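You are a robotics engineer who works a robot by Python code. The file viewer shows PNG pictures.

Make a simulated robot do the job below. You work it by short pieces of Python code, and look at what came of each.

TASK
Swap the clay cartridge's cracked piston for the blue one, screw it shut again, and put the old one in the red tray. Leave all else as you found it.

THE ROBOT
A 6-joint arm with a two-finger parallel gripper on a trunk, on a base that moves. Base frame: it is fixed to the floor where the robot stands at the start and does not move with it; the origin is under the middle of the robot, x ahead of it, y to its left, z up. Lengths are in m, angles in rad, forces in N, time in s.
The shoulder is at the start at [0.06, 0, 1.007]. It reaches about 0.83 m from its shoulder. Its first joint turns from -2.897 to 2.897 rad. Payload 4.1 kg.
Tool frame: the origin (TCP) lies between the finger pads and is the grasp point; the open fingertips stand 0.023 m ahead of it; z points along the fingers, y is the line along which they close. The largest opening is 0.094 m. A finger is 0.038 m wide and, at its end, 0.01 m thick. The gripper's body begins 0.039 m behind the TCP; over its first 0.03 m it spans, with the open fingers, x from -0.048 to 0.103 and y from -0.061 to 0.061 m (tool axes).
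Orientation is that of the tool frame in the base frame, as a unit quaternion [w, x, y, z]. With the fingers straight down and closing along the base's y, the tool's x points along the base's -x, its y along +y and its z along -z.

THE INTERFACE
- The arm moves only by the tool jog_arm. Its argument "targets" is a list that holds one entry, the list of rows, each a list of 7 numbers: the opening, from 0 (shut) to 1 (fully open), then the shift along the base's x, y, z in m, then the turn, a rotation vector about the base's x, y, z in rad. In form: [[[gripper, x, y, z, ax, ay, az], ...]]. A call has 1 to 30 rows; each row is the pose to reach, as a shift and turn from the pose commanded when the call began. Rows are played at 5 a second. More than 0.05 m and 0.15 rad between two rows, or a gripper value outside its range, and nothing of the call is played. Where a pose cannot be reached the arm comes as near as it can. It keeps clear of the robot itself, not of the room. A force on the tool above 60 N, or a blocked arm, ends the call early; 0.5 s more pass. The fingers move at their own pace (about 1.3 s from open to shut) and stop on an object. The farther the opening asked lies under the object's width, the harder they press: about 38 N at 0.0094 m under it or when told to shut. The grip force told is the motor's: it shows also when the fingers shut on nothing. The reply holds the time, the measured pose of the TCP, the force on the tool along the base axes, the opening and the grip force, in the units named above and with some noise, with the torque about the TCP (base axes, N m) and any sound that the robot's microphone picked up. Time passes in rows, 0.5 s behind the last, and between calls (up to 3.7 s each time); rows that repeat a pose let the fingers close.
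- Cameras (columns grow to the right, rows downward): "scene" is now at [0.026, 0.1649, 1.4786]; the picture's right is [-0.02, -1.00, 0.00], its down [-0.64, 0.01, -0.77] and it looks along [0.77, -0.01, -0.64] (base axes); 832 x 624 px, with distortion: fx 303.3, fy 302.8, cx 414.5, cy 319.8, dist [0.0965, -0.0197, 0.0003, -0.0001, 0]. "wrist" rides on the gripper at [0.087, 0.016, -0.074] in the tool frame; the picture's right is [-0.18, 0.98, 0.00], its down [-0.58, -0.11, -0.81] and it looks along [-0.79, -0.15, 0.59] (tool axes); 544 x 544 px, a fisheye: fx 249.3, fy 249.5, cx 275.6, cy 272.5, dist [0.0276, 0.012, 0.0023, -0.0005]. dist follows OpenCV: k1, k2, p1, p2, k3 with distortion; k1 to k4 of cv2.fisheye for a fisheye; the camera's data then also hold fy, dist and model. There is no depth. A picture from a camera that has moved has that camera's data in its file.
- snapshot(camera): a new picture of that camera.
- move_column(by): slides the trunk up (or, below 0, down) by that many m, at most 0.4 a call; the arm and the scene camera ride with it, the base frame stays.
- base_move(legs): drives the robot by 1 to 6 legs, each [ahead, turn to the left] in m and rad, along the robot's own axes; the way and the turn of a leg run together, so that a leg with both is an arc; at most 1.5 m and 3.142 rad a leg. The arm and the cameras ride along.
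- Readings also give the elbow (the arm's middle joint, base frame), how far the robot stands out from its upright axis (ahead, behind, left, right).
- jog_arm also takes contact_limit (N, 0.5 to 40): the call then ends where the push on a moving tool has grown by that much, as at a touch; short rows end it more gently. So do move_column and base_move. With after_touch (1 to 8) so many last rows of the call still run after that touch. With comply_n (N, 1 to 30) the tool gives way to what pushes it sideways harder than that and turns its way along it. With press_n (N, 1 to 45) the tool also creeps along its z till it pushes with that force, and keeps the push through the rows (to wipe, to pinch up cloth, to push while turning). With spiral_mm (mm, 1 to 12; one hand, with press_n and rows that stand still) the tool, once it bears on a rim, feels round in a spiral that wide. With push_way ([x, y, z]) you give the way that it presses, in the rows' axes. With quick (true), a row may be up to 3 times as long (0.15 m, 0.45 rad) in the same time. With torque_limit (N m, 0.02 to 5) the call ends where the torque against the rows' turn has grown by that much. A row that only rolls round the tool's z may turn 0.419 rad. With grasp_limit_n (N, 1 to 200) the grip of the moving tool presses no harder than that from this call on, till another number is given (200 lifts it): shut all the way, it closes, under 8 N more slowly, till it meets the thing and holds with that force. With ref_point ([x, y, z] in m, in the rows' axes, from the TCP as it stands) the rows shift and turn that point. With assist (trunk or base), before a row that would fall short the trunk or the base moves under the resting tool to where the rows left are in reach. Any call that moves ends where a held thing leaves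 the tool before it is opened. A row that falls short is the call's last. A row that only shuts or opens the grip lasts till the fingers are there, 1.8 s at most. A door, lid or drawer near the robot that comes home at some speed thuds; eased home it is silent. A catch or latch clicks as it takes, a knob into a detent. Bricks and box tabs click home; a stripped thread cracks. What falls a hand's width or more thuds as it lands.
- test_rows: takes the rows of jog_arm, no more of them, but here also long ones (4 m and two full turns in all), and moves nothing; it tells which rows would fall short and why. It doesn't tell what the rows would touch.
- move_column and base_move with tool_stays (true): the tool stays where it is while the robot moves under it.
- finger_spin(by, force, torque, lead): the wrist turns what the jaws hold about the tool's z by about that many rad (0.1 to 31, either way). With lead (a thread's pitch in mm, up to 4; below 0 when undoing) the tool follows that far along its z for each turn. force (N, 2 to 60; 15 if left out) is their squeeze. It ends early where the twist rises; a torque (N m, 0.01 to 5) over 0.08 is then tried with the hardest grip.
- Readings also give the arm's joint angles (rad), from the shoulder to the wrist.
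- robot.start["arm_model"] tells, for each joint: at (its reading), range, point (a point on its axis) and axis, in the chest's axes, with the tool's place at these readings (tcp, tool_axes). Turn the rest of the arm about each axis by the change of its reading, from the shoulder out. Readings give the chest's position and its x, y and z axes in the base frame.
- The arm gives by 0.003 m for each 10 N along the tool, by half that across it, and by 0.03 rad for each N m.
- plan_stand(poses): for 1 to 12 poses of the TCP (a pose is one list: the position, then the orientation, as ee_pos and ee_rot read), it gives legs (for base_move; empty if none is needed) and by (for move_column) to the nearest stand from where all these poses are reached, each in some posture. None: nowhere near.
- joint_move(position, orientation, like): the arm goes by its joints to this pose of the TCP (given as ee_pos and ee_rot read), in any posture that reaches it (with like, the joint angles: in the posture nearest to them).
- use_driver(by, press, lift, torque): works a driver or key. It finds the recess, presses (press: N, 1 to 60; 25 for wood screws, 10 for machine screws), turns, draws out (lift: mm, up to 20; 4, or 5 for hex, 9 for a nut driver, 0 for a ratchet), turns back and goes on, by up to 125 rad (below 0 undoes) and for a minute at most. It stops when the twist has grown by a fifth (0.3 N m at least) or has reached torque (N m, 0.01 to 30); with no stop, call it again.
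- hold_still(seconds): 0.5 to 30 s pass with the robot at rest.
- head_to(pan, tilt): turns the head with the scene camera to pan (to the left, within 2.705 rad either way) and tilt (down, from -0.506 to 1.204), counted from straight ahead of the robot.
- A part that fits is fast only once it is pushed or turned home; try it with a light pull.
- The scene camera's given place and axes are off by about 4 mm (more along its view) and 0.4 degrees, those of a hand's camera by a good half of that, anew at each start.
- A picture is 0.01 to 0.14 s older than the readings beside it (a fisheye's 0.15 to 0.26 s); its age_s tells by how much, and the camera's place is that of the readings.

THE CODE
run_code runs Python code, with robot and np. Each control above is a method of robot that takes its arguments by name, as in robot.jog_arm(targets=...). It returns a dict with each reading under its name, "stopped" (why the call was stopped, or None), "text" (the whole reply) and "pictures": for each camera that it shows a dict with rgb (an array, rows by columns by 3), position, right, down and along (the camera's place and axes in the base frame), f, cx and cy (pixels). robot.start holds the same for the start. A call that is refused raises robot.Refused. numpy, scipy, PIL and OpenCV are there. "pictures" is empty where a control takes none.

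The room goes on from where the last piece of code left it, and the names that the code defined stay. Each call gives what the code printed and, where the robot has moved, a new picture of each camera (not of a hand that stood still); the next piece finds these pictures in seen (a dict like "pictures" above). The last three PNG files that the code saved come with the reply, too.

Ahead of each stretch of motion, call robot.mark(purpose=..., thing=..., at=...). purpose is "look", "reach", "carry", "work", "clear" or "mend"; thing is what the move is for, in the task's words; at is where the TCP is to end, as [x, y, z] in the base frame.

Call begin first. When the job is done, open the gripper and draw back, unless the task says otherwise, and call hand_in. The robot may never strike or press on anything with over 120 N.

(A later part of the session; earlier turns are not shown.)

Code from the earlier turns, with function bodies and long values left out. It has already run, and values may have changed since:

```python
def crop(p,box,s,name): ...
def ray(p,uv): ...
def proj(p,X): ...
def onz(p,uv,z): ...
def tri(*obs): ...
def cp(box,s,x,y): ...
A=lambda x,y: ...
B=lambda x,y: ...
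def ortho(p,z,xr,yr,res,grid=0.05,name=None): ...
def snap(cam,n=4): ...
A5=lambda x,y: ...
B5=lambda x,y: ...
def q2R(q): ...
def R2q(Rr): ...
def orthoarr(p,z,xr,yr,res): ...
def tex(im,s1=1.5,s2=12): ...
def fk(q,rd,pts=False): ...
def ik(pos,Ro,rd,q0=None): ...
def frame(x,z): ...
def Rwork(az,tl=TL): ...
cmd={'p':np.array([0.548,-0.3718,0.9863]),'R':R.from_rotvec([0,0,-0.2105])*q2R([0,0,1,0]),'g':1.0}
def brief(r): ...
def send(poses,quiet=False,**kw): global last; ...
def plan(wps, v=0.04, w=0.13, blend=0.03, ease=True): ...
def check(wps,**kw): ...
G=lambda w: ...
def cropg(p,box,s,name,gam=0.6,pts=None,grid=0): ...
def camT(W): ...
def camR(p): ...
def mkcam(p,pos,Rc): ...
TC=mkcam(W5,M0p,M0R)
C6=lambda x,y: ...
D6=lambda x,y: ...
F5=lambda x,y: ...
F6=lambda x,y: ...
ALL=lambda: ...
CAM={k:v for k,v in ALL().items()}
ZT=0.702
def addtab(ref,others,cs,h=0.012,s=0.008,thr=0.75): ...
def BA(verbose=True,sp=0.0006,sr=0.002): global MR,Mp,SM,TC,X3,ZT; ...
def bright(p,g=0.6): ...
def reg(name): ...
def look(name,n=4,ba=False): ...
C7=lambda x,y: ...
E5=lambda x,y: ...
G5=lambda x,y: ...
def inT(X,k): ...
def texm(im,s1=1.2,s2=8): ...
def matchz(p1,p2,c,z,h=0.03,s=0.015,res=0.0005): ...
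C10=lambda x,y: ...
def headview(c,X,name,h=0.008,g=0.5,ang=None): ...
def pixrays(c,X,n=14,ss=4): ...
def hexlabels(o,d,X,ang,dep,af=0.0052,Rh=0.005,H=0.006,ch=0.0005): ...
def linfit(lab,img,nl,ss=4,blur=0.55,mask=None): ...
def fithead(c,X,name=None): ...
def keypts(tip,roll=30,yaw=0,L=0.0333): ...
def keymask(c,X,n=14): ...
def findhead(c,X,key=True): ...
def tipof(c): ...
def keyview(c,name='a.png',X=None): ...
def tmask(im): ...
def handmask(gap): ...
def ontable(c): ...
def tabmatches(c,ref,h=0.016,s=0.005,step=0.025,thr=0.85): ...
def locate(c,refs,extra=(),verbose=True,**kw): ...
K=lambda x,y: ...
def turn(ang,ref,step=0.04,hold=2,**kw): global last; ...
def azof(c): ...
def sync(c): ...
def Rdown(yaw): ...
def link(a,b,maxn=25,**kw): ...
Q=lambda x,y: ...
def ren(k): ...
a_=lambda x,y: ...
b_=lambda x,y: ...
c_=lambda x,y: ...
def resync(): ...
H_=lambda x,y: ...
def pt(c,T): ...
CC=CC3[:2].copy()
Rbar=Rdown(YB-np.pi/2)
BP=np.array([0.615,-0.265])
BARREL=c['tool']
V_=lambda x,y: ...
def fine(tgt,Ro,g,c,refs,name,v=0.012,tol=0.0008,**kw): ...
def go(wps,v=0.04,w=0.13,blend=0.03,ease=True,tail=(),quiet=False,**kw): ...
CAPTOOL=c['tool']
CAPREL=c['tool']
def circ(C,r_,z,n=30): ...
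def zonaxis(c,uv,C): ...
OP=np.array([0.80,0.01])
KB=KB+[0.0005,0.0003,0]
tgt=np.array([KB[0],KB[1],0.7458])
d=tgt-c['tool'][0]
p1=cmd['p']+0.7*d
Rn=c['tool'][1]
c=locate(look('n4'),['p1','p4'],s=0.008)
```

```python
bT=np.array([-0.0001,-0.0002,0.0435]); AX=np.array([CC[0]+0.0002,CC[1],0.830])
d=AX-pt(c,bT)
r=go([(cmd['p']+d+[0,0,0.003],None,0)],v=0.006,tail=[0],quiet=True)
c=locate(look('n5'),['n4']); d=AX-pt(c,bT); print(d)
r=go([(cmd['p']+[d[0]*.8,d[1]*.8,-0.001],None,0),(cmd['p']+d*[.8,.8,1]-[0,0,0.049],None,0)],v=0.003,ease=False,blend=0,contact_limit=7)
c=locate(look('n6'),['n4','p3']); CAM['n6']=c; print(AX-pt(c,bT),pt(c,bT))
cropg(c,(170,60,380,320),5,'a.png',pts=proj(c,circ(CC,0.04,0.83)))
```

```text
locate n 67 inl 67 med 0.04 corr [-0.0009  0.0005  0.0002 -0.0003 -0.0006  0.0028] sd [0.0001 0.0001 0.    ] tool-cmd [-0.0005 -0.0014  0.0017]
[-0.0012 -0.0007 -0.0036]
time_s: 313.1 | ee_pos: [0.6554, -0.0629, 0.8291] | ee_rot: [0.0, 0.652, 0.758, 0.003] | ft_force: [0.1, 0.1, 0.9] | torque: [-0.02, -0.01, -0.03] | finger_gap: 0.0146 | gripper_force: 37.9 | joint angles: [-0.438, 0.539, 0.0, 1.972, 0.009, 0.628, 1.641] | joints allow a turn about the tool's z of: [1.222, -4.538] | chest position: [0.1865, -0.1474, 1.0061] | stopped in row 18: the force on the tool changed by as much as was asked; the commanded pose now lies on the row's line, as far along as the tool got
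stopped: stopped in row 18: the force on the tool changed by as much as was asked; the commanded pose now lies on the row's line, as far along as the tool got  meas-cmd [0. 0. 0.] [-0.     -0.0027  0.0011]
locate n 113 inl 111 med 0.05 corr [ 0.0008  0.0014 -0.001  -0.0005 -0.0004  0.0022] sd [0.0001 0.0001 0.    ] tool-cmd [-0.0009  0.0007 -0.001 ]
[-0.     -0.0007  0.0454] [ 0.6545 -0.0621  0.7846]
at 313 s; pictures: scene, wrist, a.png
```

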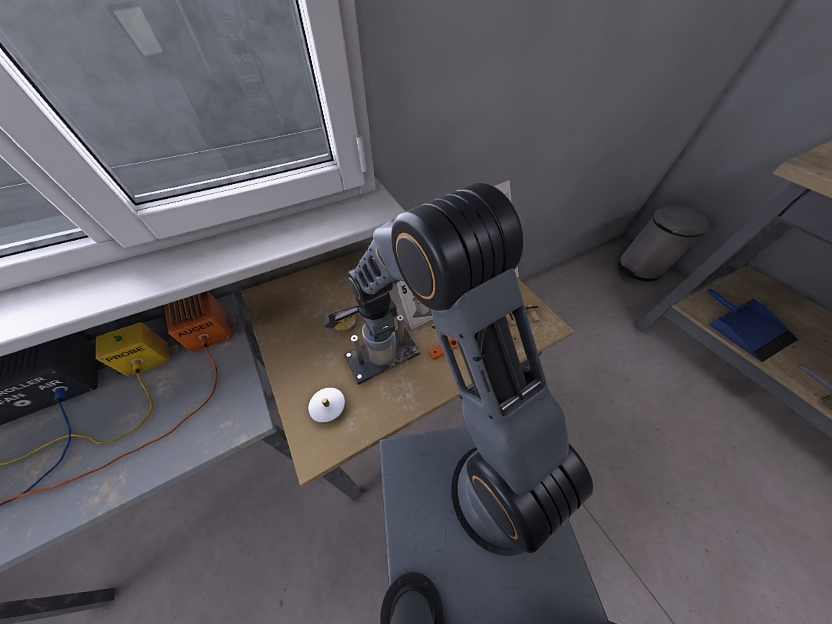

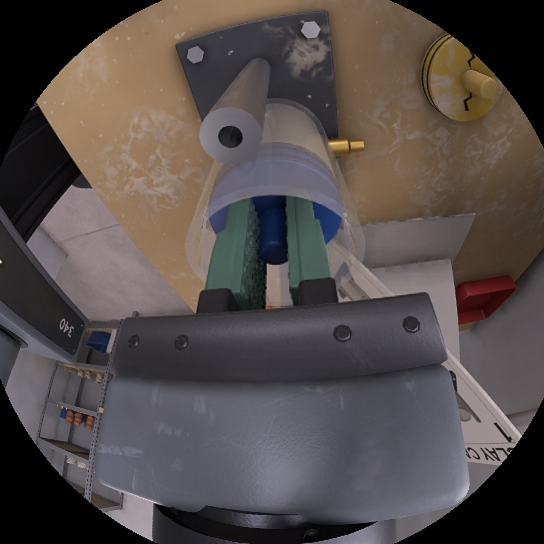

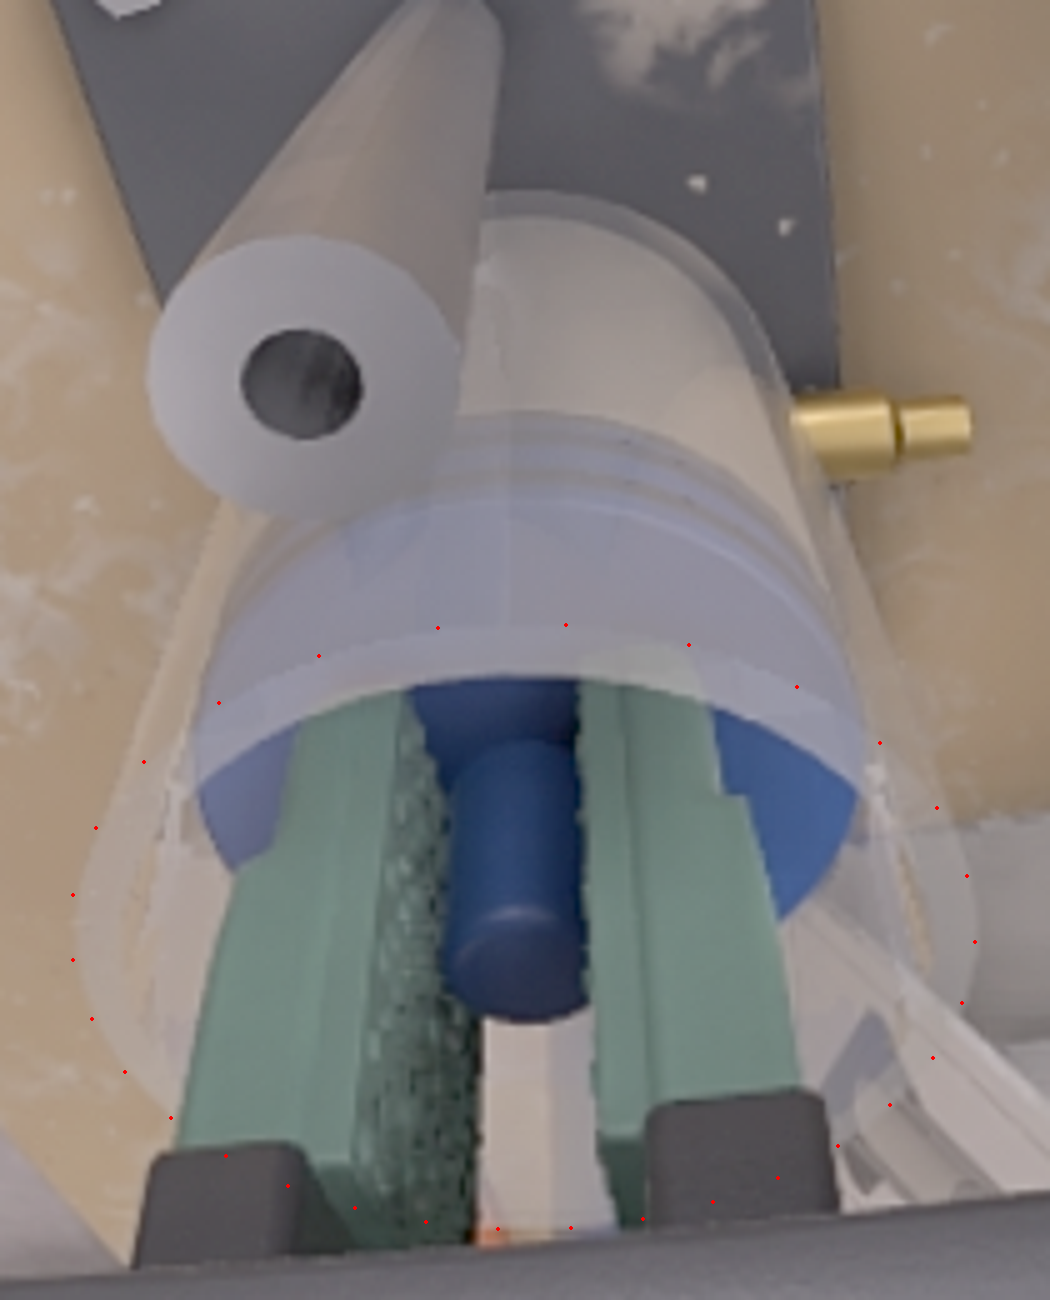

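```python
sync(c); p1=cmd['p'].copy()
robot.mark(purpose="clear",thing="blue piston",at=[float(CC[0]),float(CC[1]),0.88])
r=send([(p1,cmd['R'],G(0.022))],quiet=True)
CPx=CAPREL[0]+CAPREL[1].apply(CAPTOOL[1].inv().apply(np.array([*CC,0.85])-CAPTOOL[0])); print(CPx)
robot.mark(purpose="reach",thing="cartridge cap",at=[float(CPx[0]),float(CPx[1]),0.742])
r=go([(p1+[0,0,0.045],None,None),([CC[0]-0.02,CC[1]+0.01,0.888],Rbar,None),([CPx[0],CPx[1],0.87],Rbar,G(0.026)),([CPx[0],CPx[1],0.757],Rbar,None)],blend=0.03,tail=[G(0.026)]*2)
c=locate(look('c7'),['c6','c5'],h=0.012,s=0.008); CAM['c7']=c; print(c['tool'][0]-CPx,(c['tool'][1]*Rbar.inv()).as_rotvec())
cropg(c,(170,60,380,320),5,'a.png',pts=proj(c,circ(CPx,0.043,ZT+0.017)+[[CPx[0],CPx[1],ZT+0.0415]]))
```

```text
[0.5636 0.108  0.7265]
time_s: 316.6 | ee_pos: [0.5624, 0.1078, 0.7577] | ee_rot: [0.003, 0.652, 0.758, 0.0] | ft_force: [-0.1, -0.3, -0.3] | mean force: [0.4, 0.07, -0.22] | torque: [-0.02, 0.01, -0.04] | finger_gap: 0.0249 | gripper_force: 0.0 | joint angles: [-0.911, 0.71, 0.0, 1.965, -0.007, 0.464, 2.128] | joints allow a turn about the tool's z of: [0.873, -5.061] | chest position: [0.1864, -0.1474, 1.0061]
stopped: None  meas-cmd [-0.0012 -0.0002  0.0007] [-0.0039 -0.0046 -0.0019]
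locate n 79 inl 79 med 0.08 corr [ 0.0004  0.0015 -0.0005 -0.0008  0.0023 -0.0026] sd [0. 0. 0.] tool-cmd [-0.0009  0.0023  0.0005]
[-0.0009  0.0023  0.031 ] [-0.0048  0.0008 -0.0044]
at 317 s; pictures: scene, wrist, a.png
```

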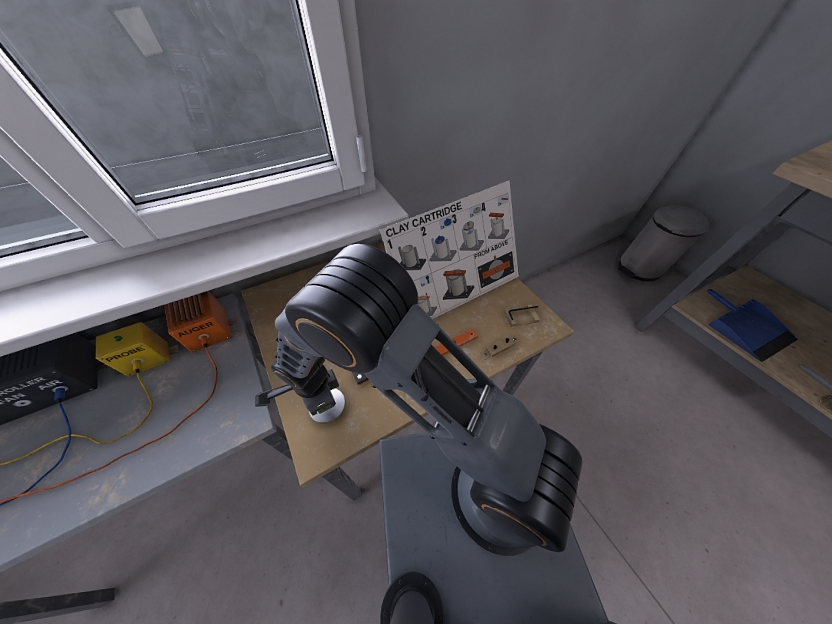

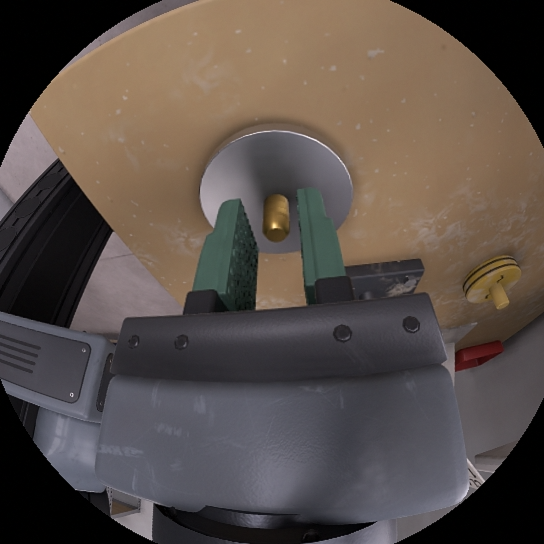

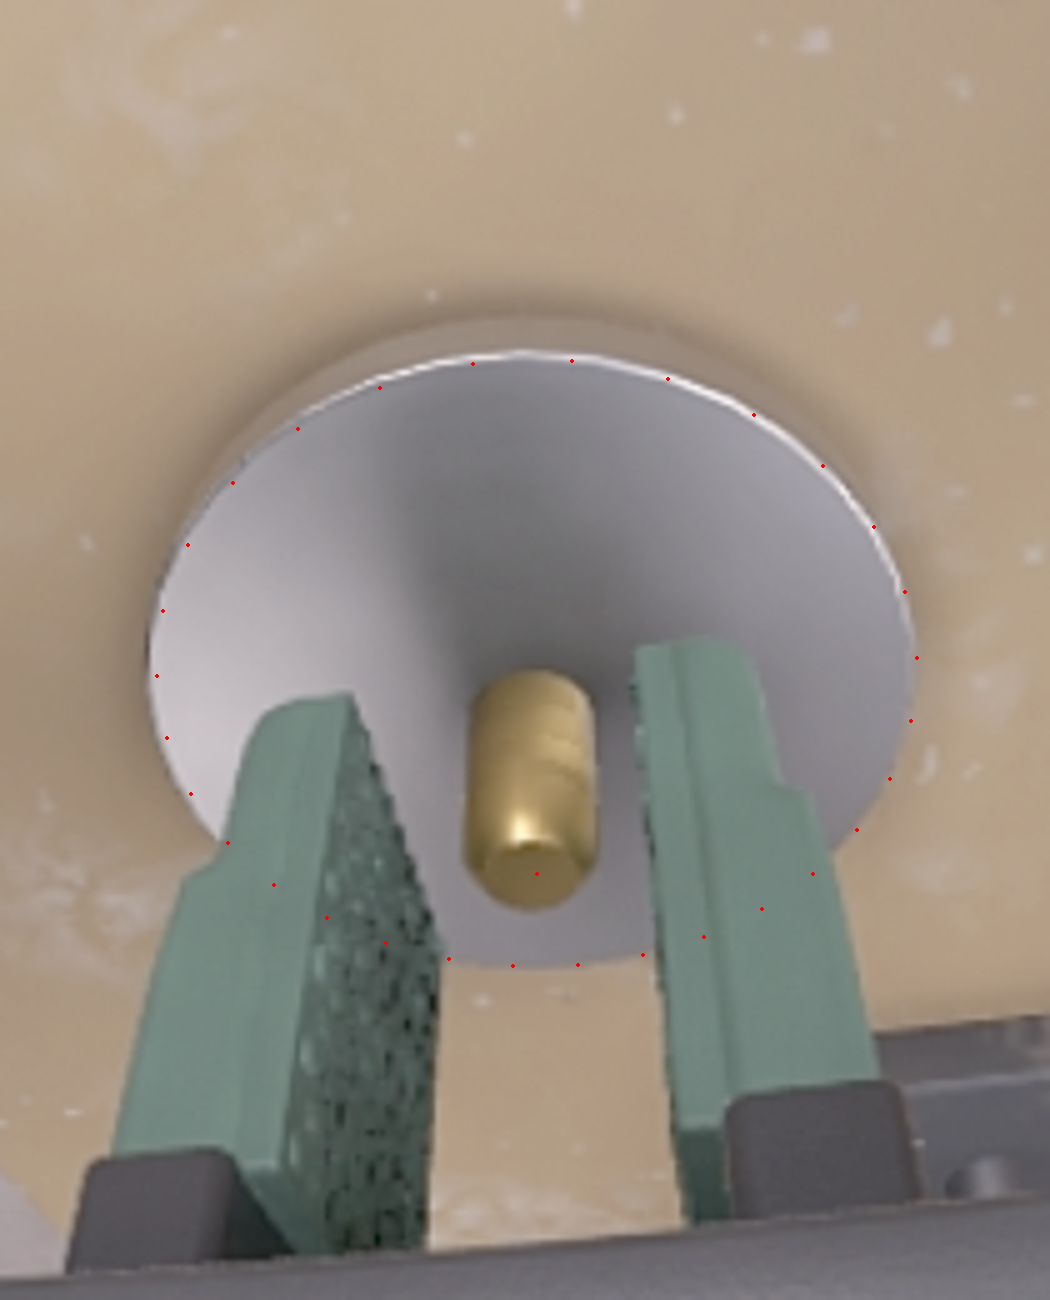

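```python
CPx=CPx+[-0.0005,0,0]; tgt=np.array([CPx[0],CPx[1],0.7425])
sync(c); r=go([(tgt,Rbar,G(0.02))],v=0.01,tail=[0])
c=locate(look('c8'),['c7'],h=0.012); CAM['c8']=c; cT=inT([CPx[0],CPx[1],ZT],'c8'); print(cT,(c['tool'][1]*Rbar.inv()).as_rotvec()); cT[1]=-0.0002
Rn=c['tool'][1]; sync(c)
robot.mark(purpose="carry",thing="cartridge cap onto the tube",at=[float(CC[0]),float(CC[1]),0.866])
r=go([([CPx[0]+0.005,CPx[1]-0.01,0.895],Rn,0),([CC[0]-0.01,CC[1]+0.005,0.905],Rn,0),([CC[0],CC[1],0.883],Rn,0)],blend=0.035,tail=[0,0])
c=locate(look('c9'),['n4','c4'],s=0.008); CAM['c9']=c; print(AX-pt(c,cT),(c['tool'][1]*Rn.inv()).as_rotvec())
cropg(c,(170,60,380,320),5,'a.png',pts=np.vstack([proj(c,circ(CC,0.04,0.83)),proj(TC,circ(cT,0.043,cT[2]-0.017))]))
```

```text
time_s: 318.3 | ee_pos: [0.5633, 0.1047, 0.743] | ee_rot: [-0.001, 0.65, 0.76, 0.002] | ft_force: [-0.7, -0.6, -0.2] | torque: [-0.05, 0.07, 0.02] | finger_gap: 0.0132 | gripper_force: 37.8 | joint angles: [-0.904, 0.75, 0.0, 1.963, 0.002, 0.422, 2.108] | joints allow a turn about the tool's z of: [0.873, -5.061] | chest position: [0.1865, -0.1474, 1.0061]
stopped: None  meas-cmd [ 0.0002 -0.0033  0.0005] [ 0.0043 -0.0011  0.0037]
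locate n 44 inl 41 med 0.07 corr [ 0.0002  0.0007  0.0004 -0.0014  0.0006 -0.0031] sd [0. 0. 0.] tool-cmd [-0.0003 -0.0006 -0.0008]
[0.0005 0.0003 0.0423] [ 0.0025 -0.0014  0.0006]
time_s: 321.2 | ee_pos: [0.6563, -0.0647, 0.884] | ee_rot: [-0.001, 0.65, 0.76, 0.002] | ft_force: [-0.5, -0.2, -1.5] | mean force: [0.52, -0.42, -2.23] | torque: [0.0, -0.02, -0.02] | finger_gap: 0.0131 | gripper_force: 37.9 | joint angles: [-0.436, 0.415, 0.0, 1.955, 0.003, 0.768, 1.639] | joints allow a turn about the tool's z of: [1.396, -4.538] | chest position: [0.1866, -0.1473, 1.0061]
stopped: None  meas-cmd [ 0.0021 -0.002   0.001 ] [0.0018 0.0004 0.0031]
locate n 131 inl 128 med 0.05 corr [ 0.0001 -0.0008 -0.0016  0.0002 -0.0009  0.0021] sd [0.0001 0.0001 0.    ] tool-cmd [ 0.0017 -0.0005  0.0012]
[-0.0014 -0.0001 -0.0119] [ 0.0005 -0.0023  0.0035]
at 321 s; pictures: scene, wrist, a.png
```

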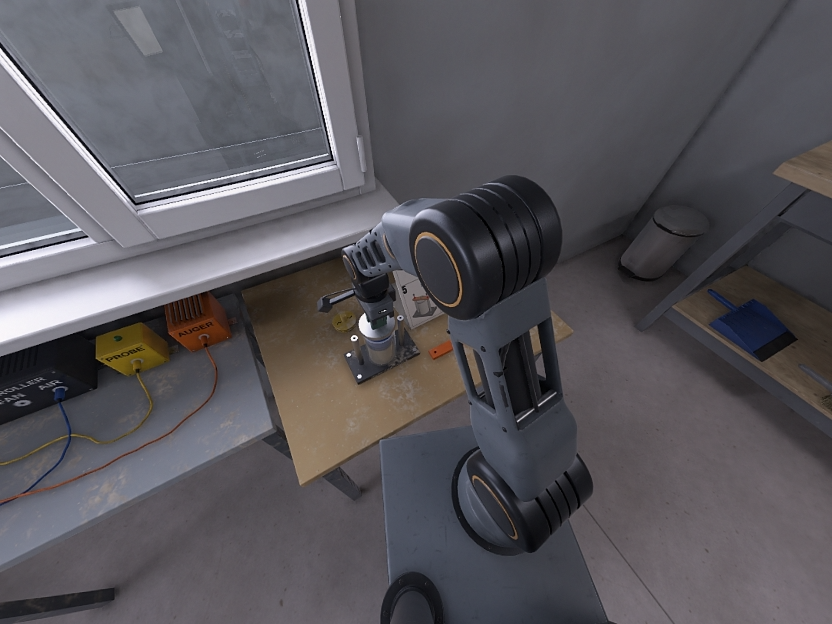

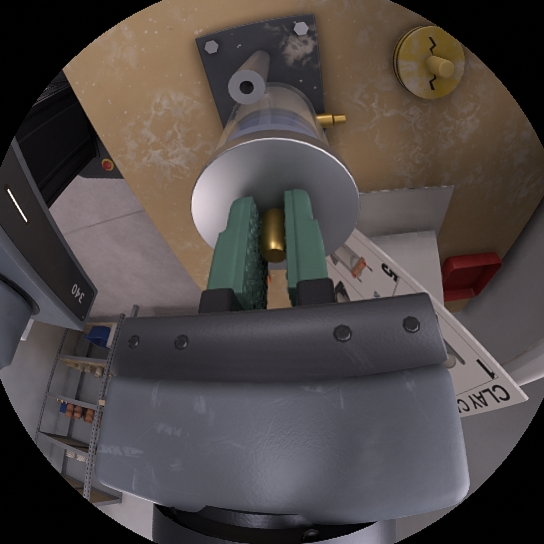

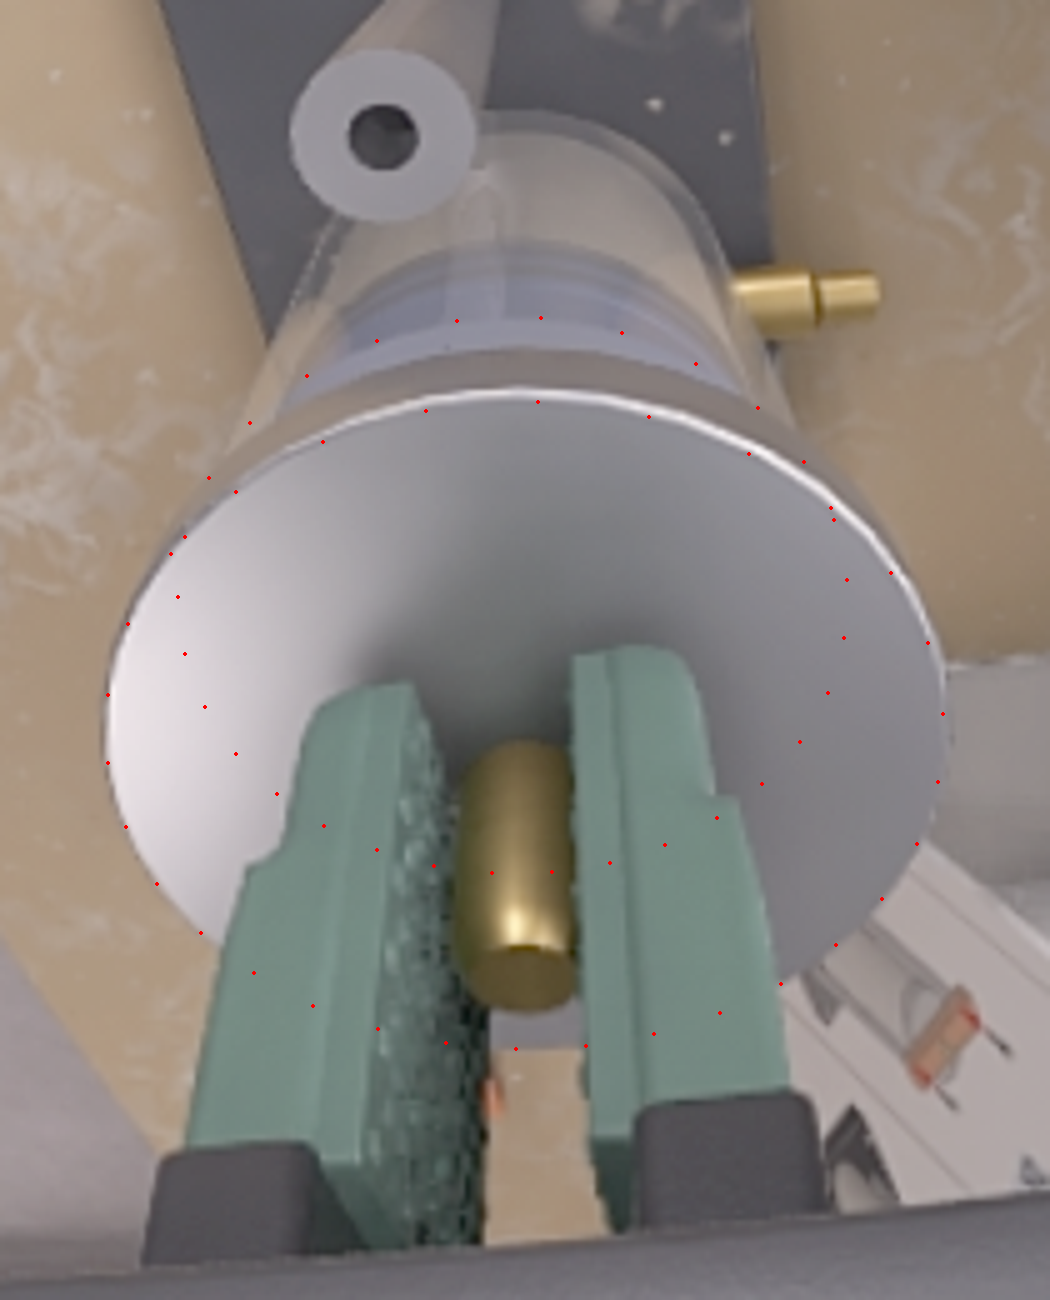

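```python
cT[0]=0.0008; d=AX-pt(c,cT)
r=go([(cmd['p']+d+[0,0,0.003],None,0)],v=0.006,tail=[0],quiet=True)
c=locate(look('c10'),['c9']); d=AX-pt(c,cT); print(d)
r=go([(cmd['p']+[d[0]*.8,d[1]*.8,-0.001],None,0),(cmd['p']+d*[.8,.8,1]-[0,0,0.011],None,0)],v=0.002,ease=False,blend=0,contact_limit=8)
c=locate(look('c11'),['c9','c3']); CAM['c11']=c; print(AX-pt(c,cT),pt(c,cT)+[0,0,0.017])
cropg(c,(170,60,380,320),5,'a.png',pts=proj(c,circ(CC,0.043,0.84)+[X3['fit']]))
```

```text
locate n 65 inl 64 med 0.04 corr [-0.0003  0.0008  0.0007  0.0004 -0.0007  0.0009] sd [0.0001 0.0001 0.    ] tool-cmd [ 0.0027 -0.0018  0.0007]
[-0.001   0.0013 -0.0026]
time_s: 324.4 | ee_pos: [0.6545, -0.0645, 0.8659] | ee_rot: [0.0, 0.651, 0.759, 0.002] | ft_force: [-0.3, 0.6, -0.7] | torque: [-0.03, -0.02, -0.01] | finger_gap: 0.0131 | gripper_force: 38.2 | joint angles: [-0.435, 0.45, 0.0, 1.97, 0.005, 0.717, 1.637] | joints allow a turn about the tool's z of: [1.396, -4.538] | chest position: [0.1866, -0.1474, 1.006] | stopped in row 8: the force on the tool changed by as much as was asked; the commanded pose now lies on the row's line, as far along as the tool got
stopped: stopped in row 8: the force on the tool changed by as much as was asked; the commanded pose now lies on the row's line, as far along as the tool got  meas-cmd [0. 0. 0.] [ 0.0005 -0.0012  0.0003]
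locate n 130 inl 127 med 0.05 corr [ 0.0012  0.0003 -0.0011  0.0001  0.0002  0.0017] sd [0.0001 0.0001 0.    ] tool-cmd [-0.0001  0.0004 -0.0001]
[0.0002 0.0004 0.0065] [ 0.6542 -0.0632  0.8405]
at 324 s; pictures: scene, wrist, a.png
```

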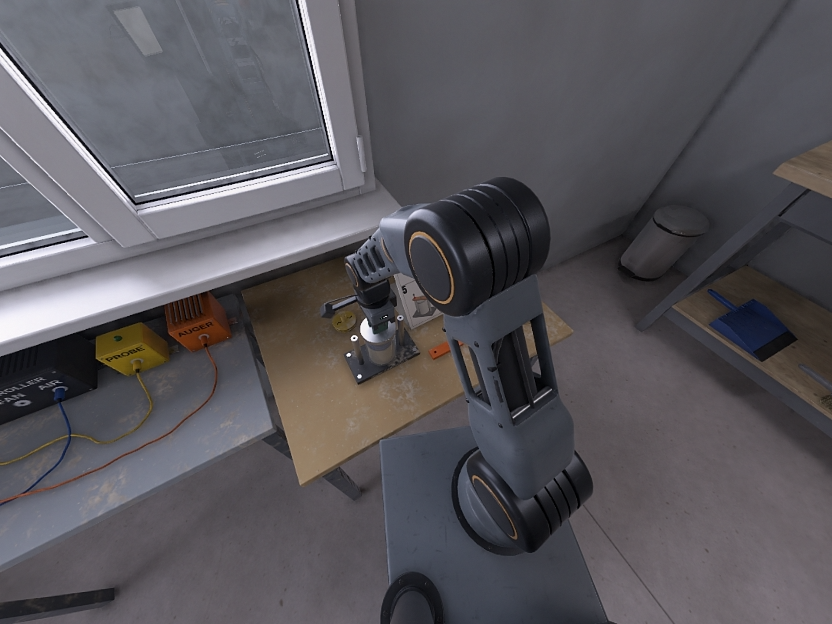

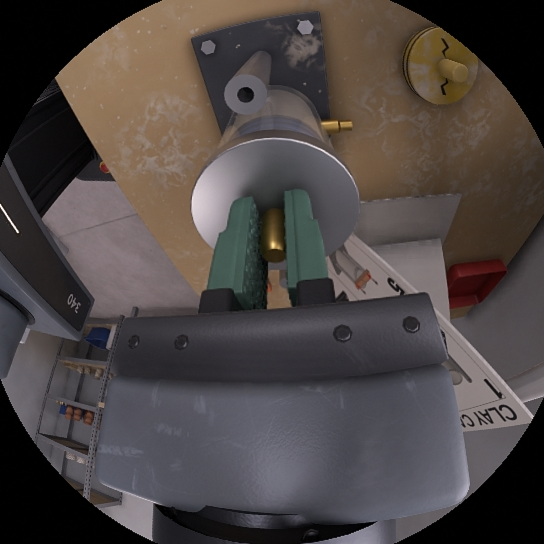

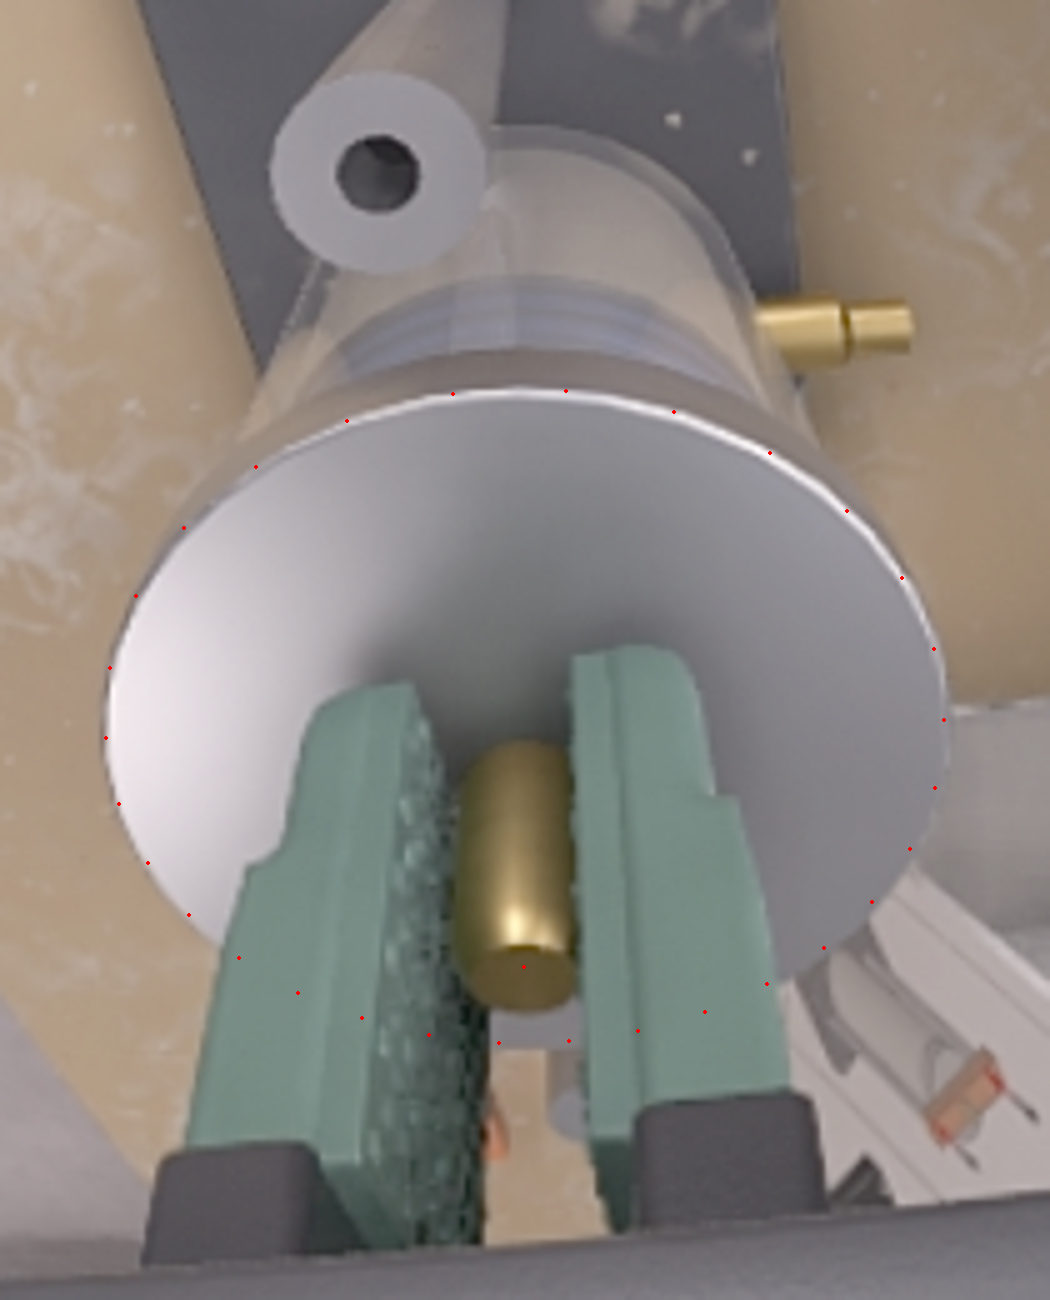

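```python
sync(c); p1=cmd['p'].copy()
robot.mark(purpose="clear",thing="cartridge cap",at=[float(CC[0]),float(CC[1]),0.895])
r=send([(p1,cmd['R'],G(0.028)),(p1+[0,0,0.01],cmd['R'],G(0.028)),(p1+[0,0,0.025],cmd['R'],G(0.028)),(p1+[0,0,0.03],cmd['R'],G(0.028))],quiet=True)
c=locate(look('c12'),['c9','c1'],s=0.008); CAM['c12']=c; cropg(c,(170,60,380,320),5,'b.png',pts=proj(c,circ(CC,0.043,0.84)+[X3['fit']]))
robot.mark(purpose="reach",thing="clamp bar",at=list(map(float,BARREL[0])))
r=go([([0.645,-0.10,0.905],Rbar,G(0.034)),([BP[0],BP[1],0.885],Rbar,G(0.042)),(BARREL[0]+[0,0,0.016],Rbar,None)],blend=0.04,tail=[G(0.042)]*2)
c=locate(look('b7'),['b5','b6'],h=0.012,s=0.008); CAM['b7']=c; print(c['tool'][0]-BARREL[0],(c['tool'][1]*BARREL[1].inv()).as_rotvec())
barT=np.array([onz(TC,V_(352,237),0.0129),onz(TC,V_(526,878),0.0129),onz(TC,V_(607,1203),0.0129)]); print(barT,np.linalg.norm(barT[0]-barT[2]))
cropg(c,(170,60,380,320),5,'a.png',pts=proj(c,BARREL[0]+BARREL[1].apply(barT)))
```

```text
locate n 135 inl 131 med 0.05 corr [ 0.0009  0.0002 -0.0019 -0.0002 -0.0016  0.0021] sd [0.0001 0.0001 0.    ] tool-cmd [-0.0009  0.     -0.0019]
time_s: 329.0 | ee_pos: [0.6133, -0.2676, 0.7395] | ee_rot: [0.0, 0.652, 0.758, 0.001] | ft_force: [-1.2, -0.4, 0.0] | mean force: [0.33, -0.02, -0.07] | torque: [-0.04, 0.02, 0.02] | finger_gap: 0.0414 | gripper_force: 0.1 | joint angles: [0.075, 0.714, 0.0, 2.07, 0.003, 0.358, 1.131] | joints allow a turn about the tool's z of: [1.92, -4.014] | chest position: [0.1865, -0.1474, 1.0061]
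stopped: None  meas-cmd [-0.0016 -0.0023 -0.0008] [ 0.0015 -0.0013 -0.0019]
locate n 40 inl 40 med 0.09 corr [ 0.0005  0.0004 -0.0007 -0.0018 -0.     -0.0004] sd [0. 0. 0.] tool-cmd [-0.0011 -0.001  -0.0016]
[-0.0011 -0.001   0.0144] [ 0.0033 -0.0012 -0.0017]
[[ 0.0623  0.      0.0129]
 [ 0.001   0.0001  0.0129]
 [-0.0615 -0.0004  0.0129]] 0.12378673026987524
at 329 s; pictures: scene, wrist, b.png, a.png
```

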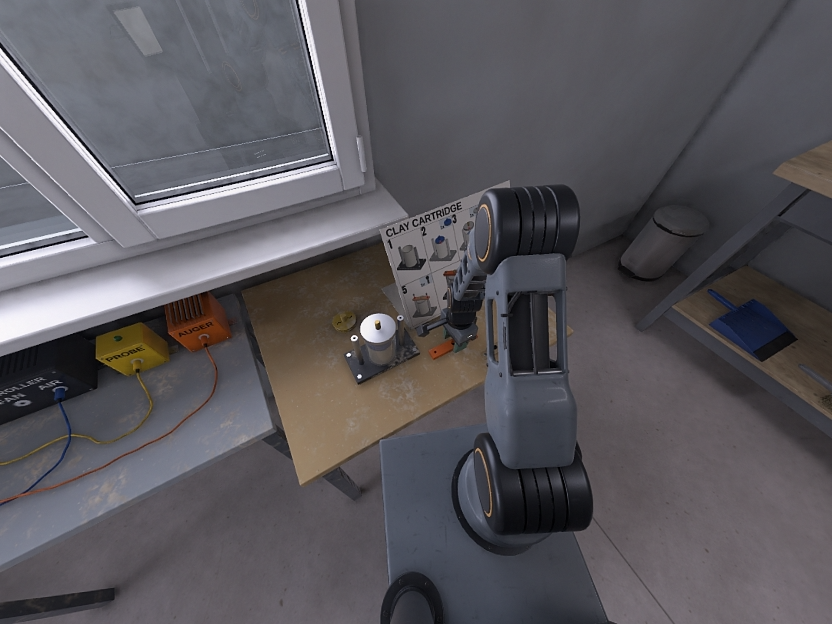

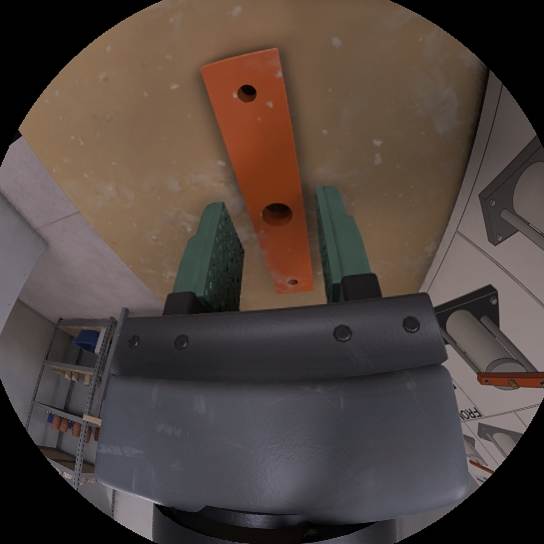

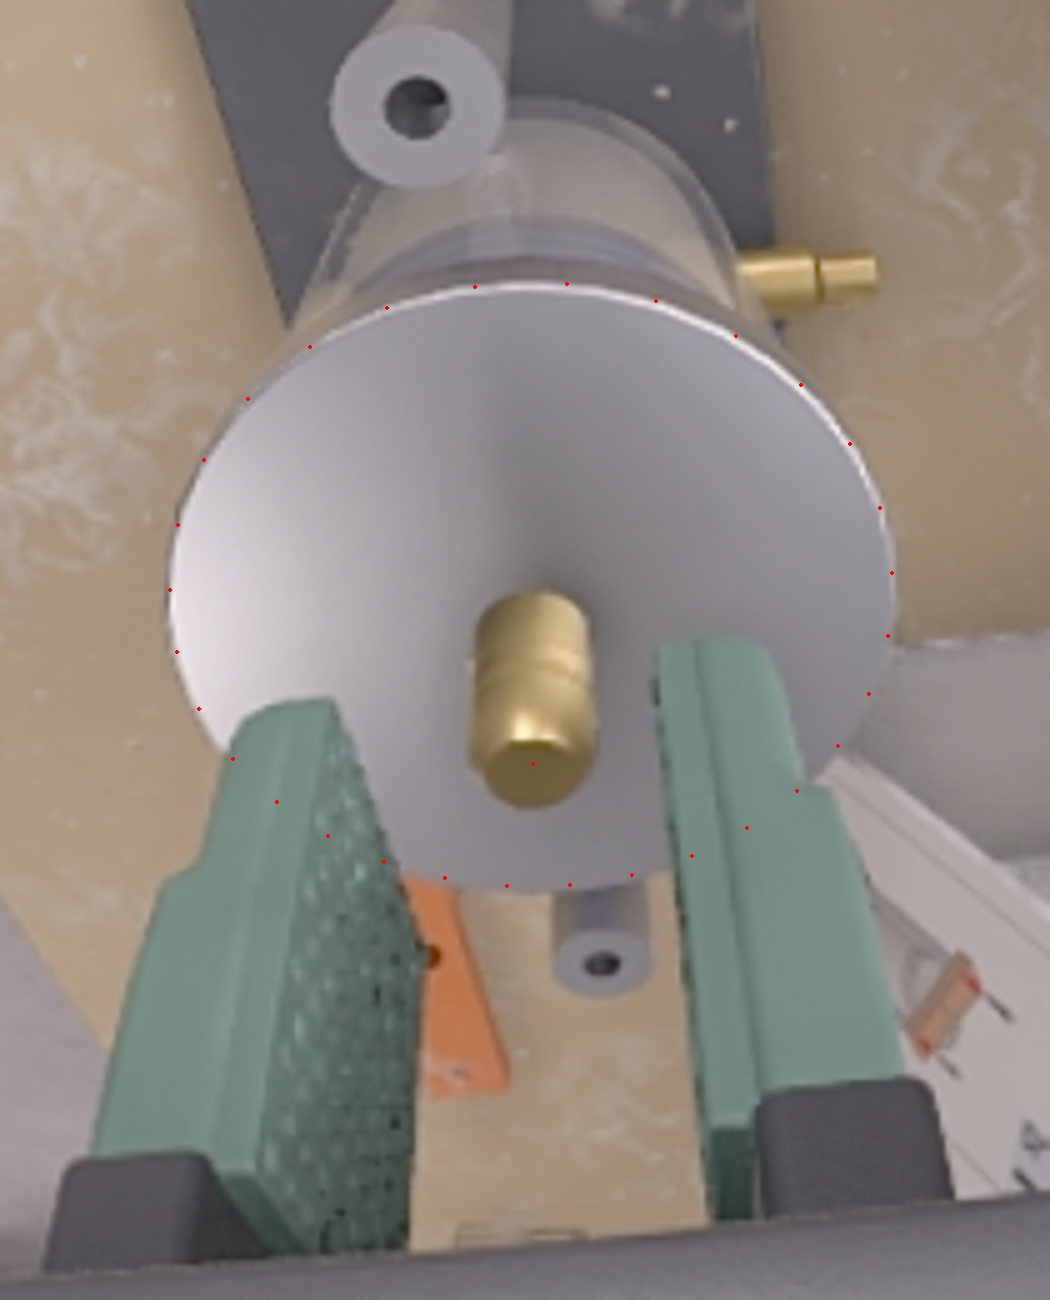

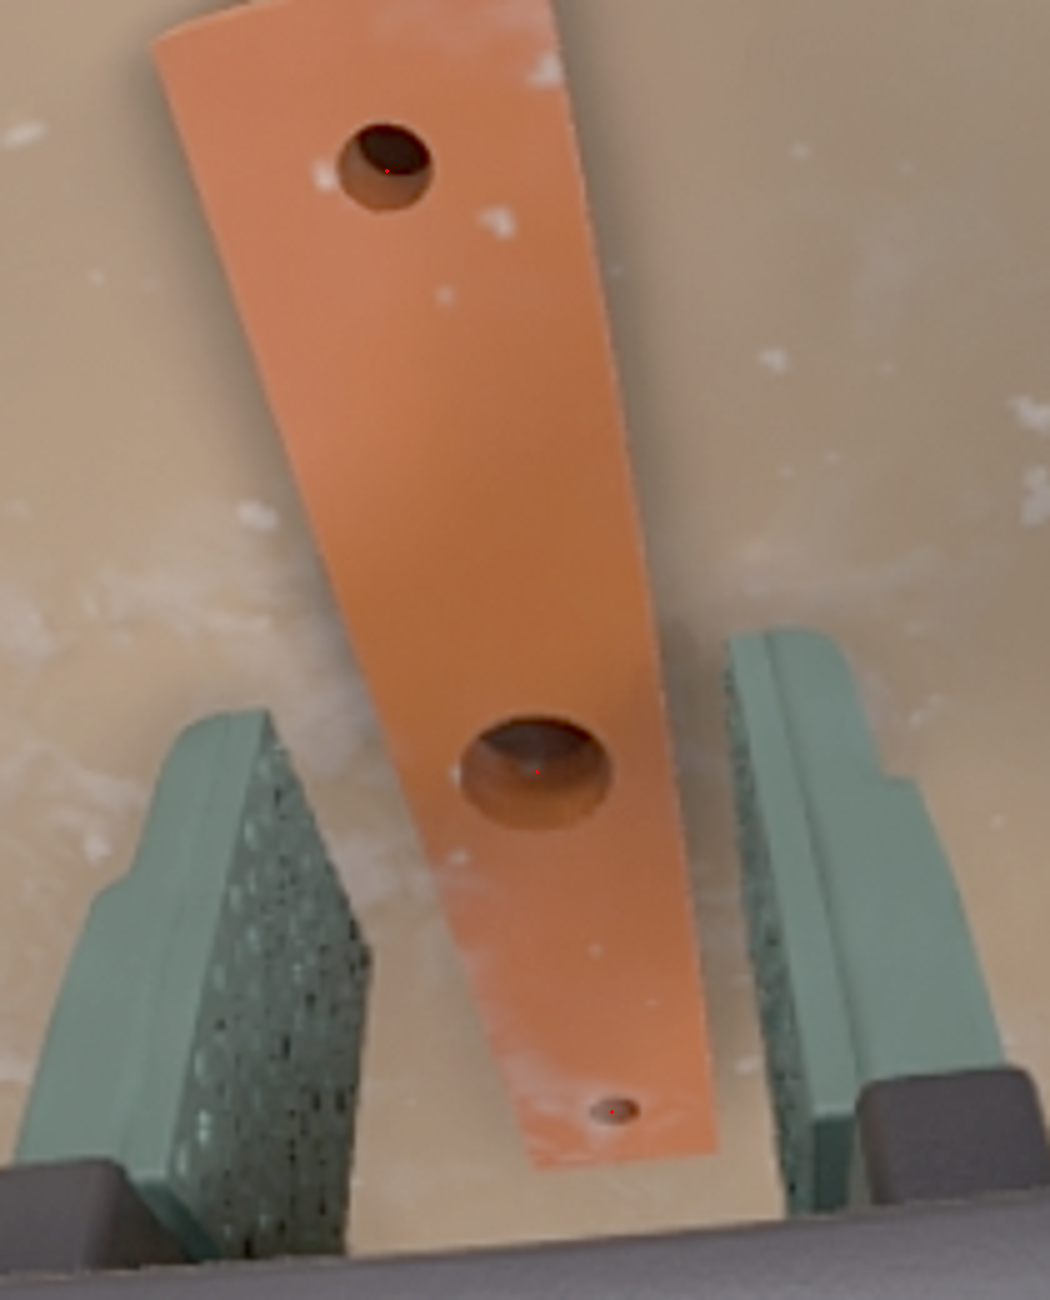

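```python
BH=np.array([onz(c,V_(386,168),ZT+0.012),onz(c,V_(536,771),ZT+0.012),onz(c,V_(614,1111),ZT+0.012)])
sync(c); r=go([(BARREL[0]+[0,0,0.001],Rbar,G(0.035))],v=0.01,tail=[0])
c=locate(look('b8'),['b7'],h=0.012); CAM['b8']=c; barT=np.array([inT(b,'b8') for b in BH]); print(barT,(c['tool'][1]*Rbar.inv()).as_rotvec())
Rn=c['tool'][1]; sync(c)
robot.mark(purpose="carry",thing="clamp bar onto the posts",at=[float(CC[0]),float(CC[1]),0.865])
r=go([([BP[0]+0.003,BP[1]+0.005,0.90],Rn,0),([CC[0]-0.003,CC[1]-0.012,0.915],Rn,0),([CC[0],CC[1],0.896],Rn,0)],blend=0.035,tail=[0,0])
c=locate(look('b9'),['c12','b4'],s=0.008); CAM['b9']=c; print(pt(c,barT),(c['tool'][1]*Rn.inv()).as_rotvec())
cropg(c,(170,60,380,320),5,'a.png',pts=proj(TC,barT))
```

```text
time_s: 330.6 | ee_pos: [0.6157, -0.265, 0.7262] | ee_rot: [-0.001, 0.653, 0.758, 0.001] | ft_force: [0.2, -0.3, -0.5] | torque: [0.08, 0.02, -0.04] | finger_gap: 0.0278 | gripper_force: 38.2 | joint angles: [0.07, 0.754, 0.0, 2.053, 0.003, 0.335, 1.14] | joints allow a turn about the tool's z of: [1.92, -4.014] | chest position: [0.1864, -0.1474, 1.0061]
stopped: None  meas-cmd [0.0008 0.0003 0.0009] [ 0.0028  0.0002 -0.0035]
locate n 18 inl 16 med 0.16 corr [-0.0007 -0.0005 -0.002  -0.0043 -0.0027 -0.001 ] sd [0.0001 0.     0.0001] tool-cmd [0.0007 0.0012 0.0004]
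[[ 0.0615 -0.001   0.0142]
 [ 0.     -0.0008  0.0143]
 [-0.0629 -0.0009  0.0144]] [-0.0019 -0.0015 -0.0033]
time_s: 333.5 | ee_pos: [0.6534, -0.0647, 0.8963] | ee_rot: [-0.001, 0.653, 0.758, 0.001] | ft_force: [0.1, 0.3, -2.0] | mean force: [0.47, 0.1, -1.07] | torque: [0.0, -0.05, -0.01] | finger_gap: 0.0278 | gripper_force: 37.8 | joint angles: [-0.44, 0.386, 0.0, 1.953, 0.002, 0.801, 1.649] | joints allow a turn about the tool's z of: [1.222, -4.538] | chest position: [0.1865, -0.1474, 1.0061]
stopped: None  meas-cmd [-0.0008 -0.002   0.0003] [ 0.0047  0.0017 -0.0002]
locate n 125 inl 123 med 0.04 corr [ 0.0006  0.0006  0.0008 -0.0023 -0.0011  0.0029] sd [0.0001 0.0001 0.    ] tool-cmd [-0.0009  0.0002  0.0012]
[[ 0.6431 -0.002   0.883 ]
 [ 0.6525 -0.0627  0.8829]
 [ 0.6619 -0.1249  0.8828]] [0.0016 0.0015 0.0021]
at 334 s; pictures: scene, wrist, a.png
```

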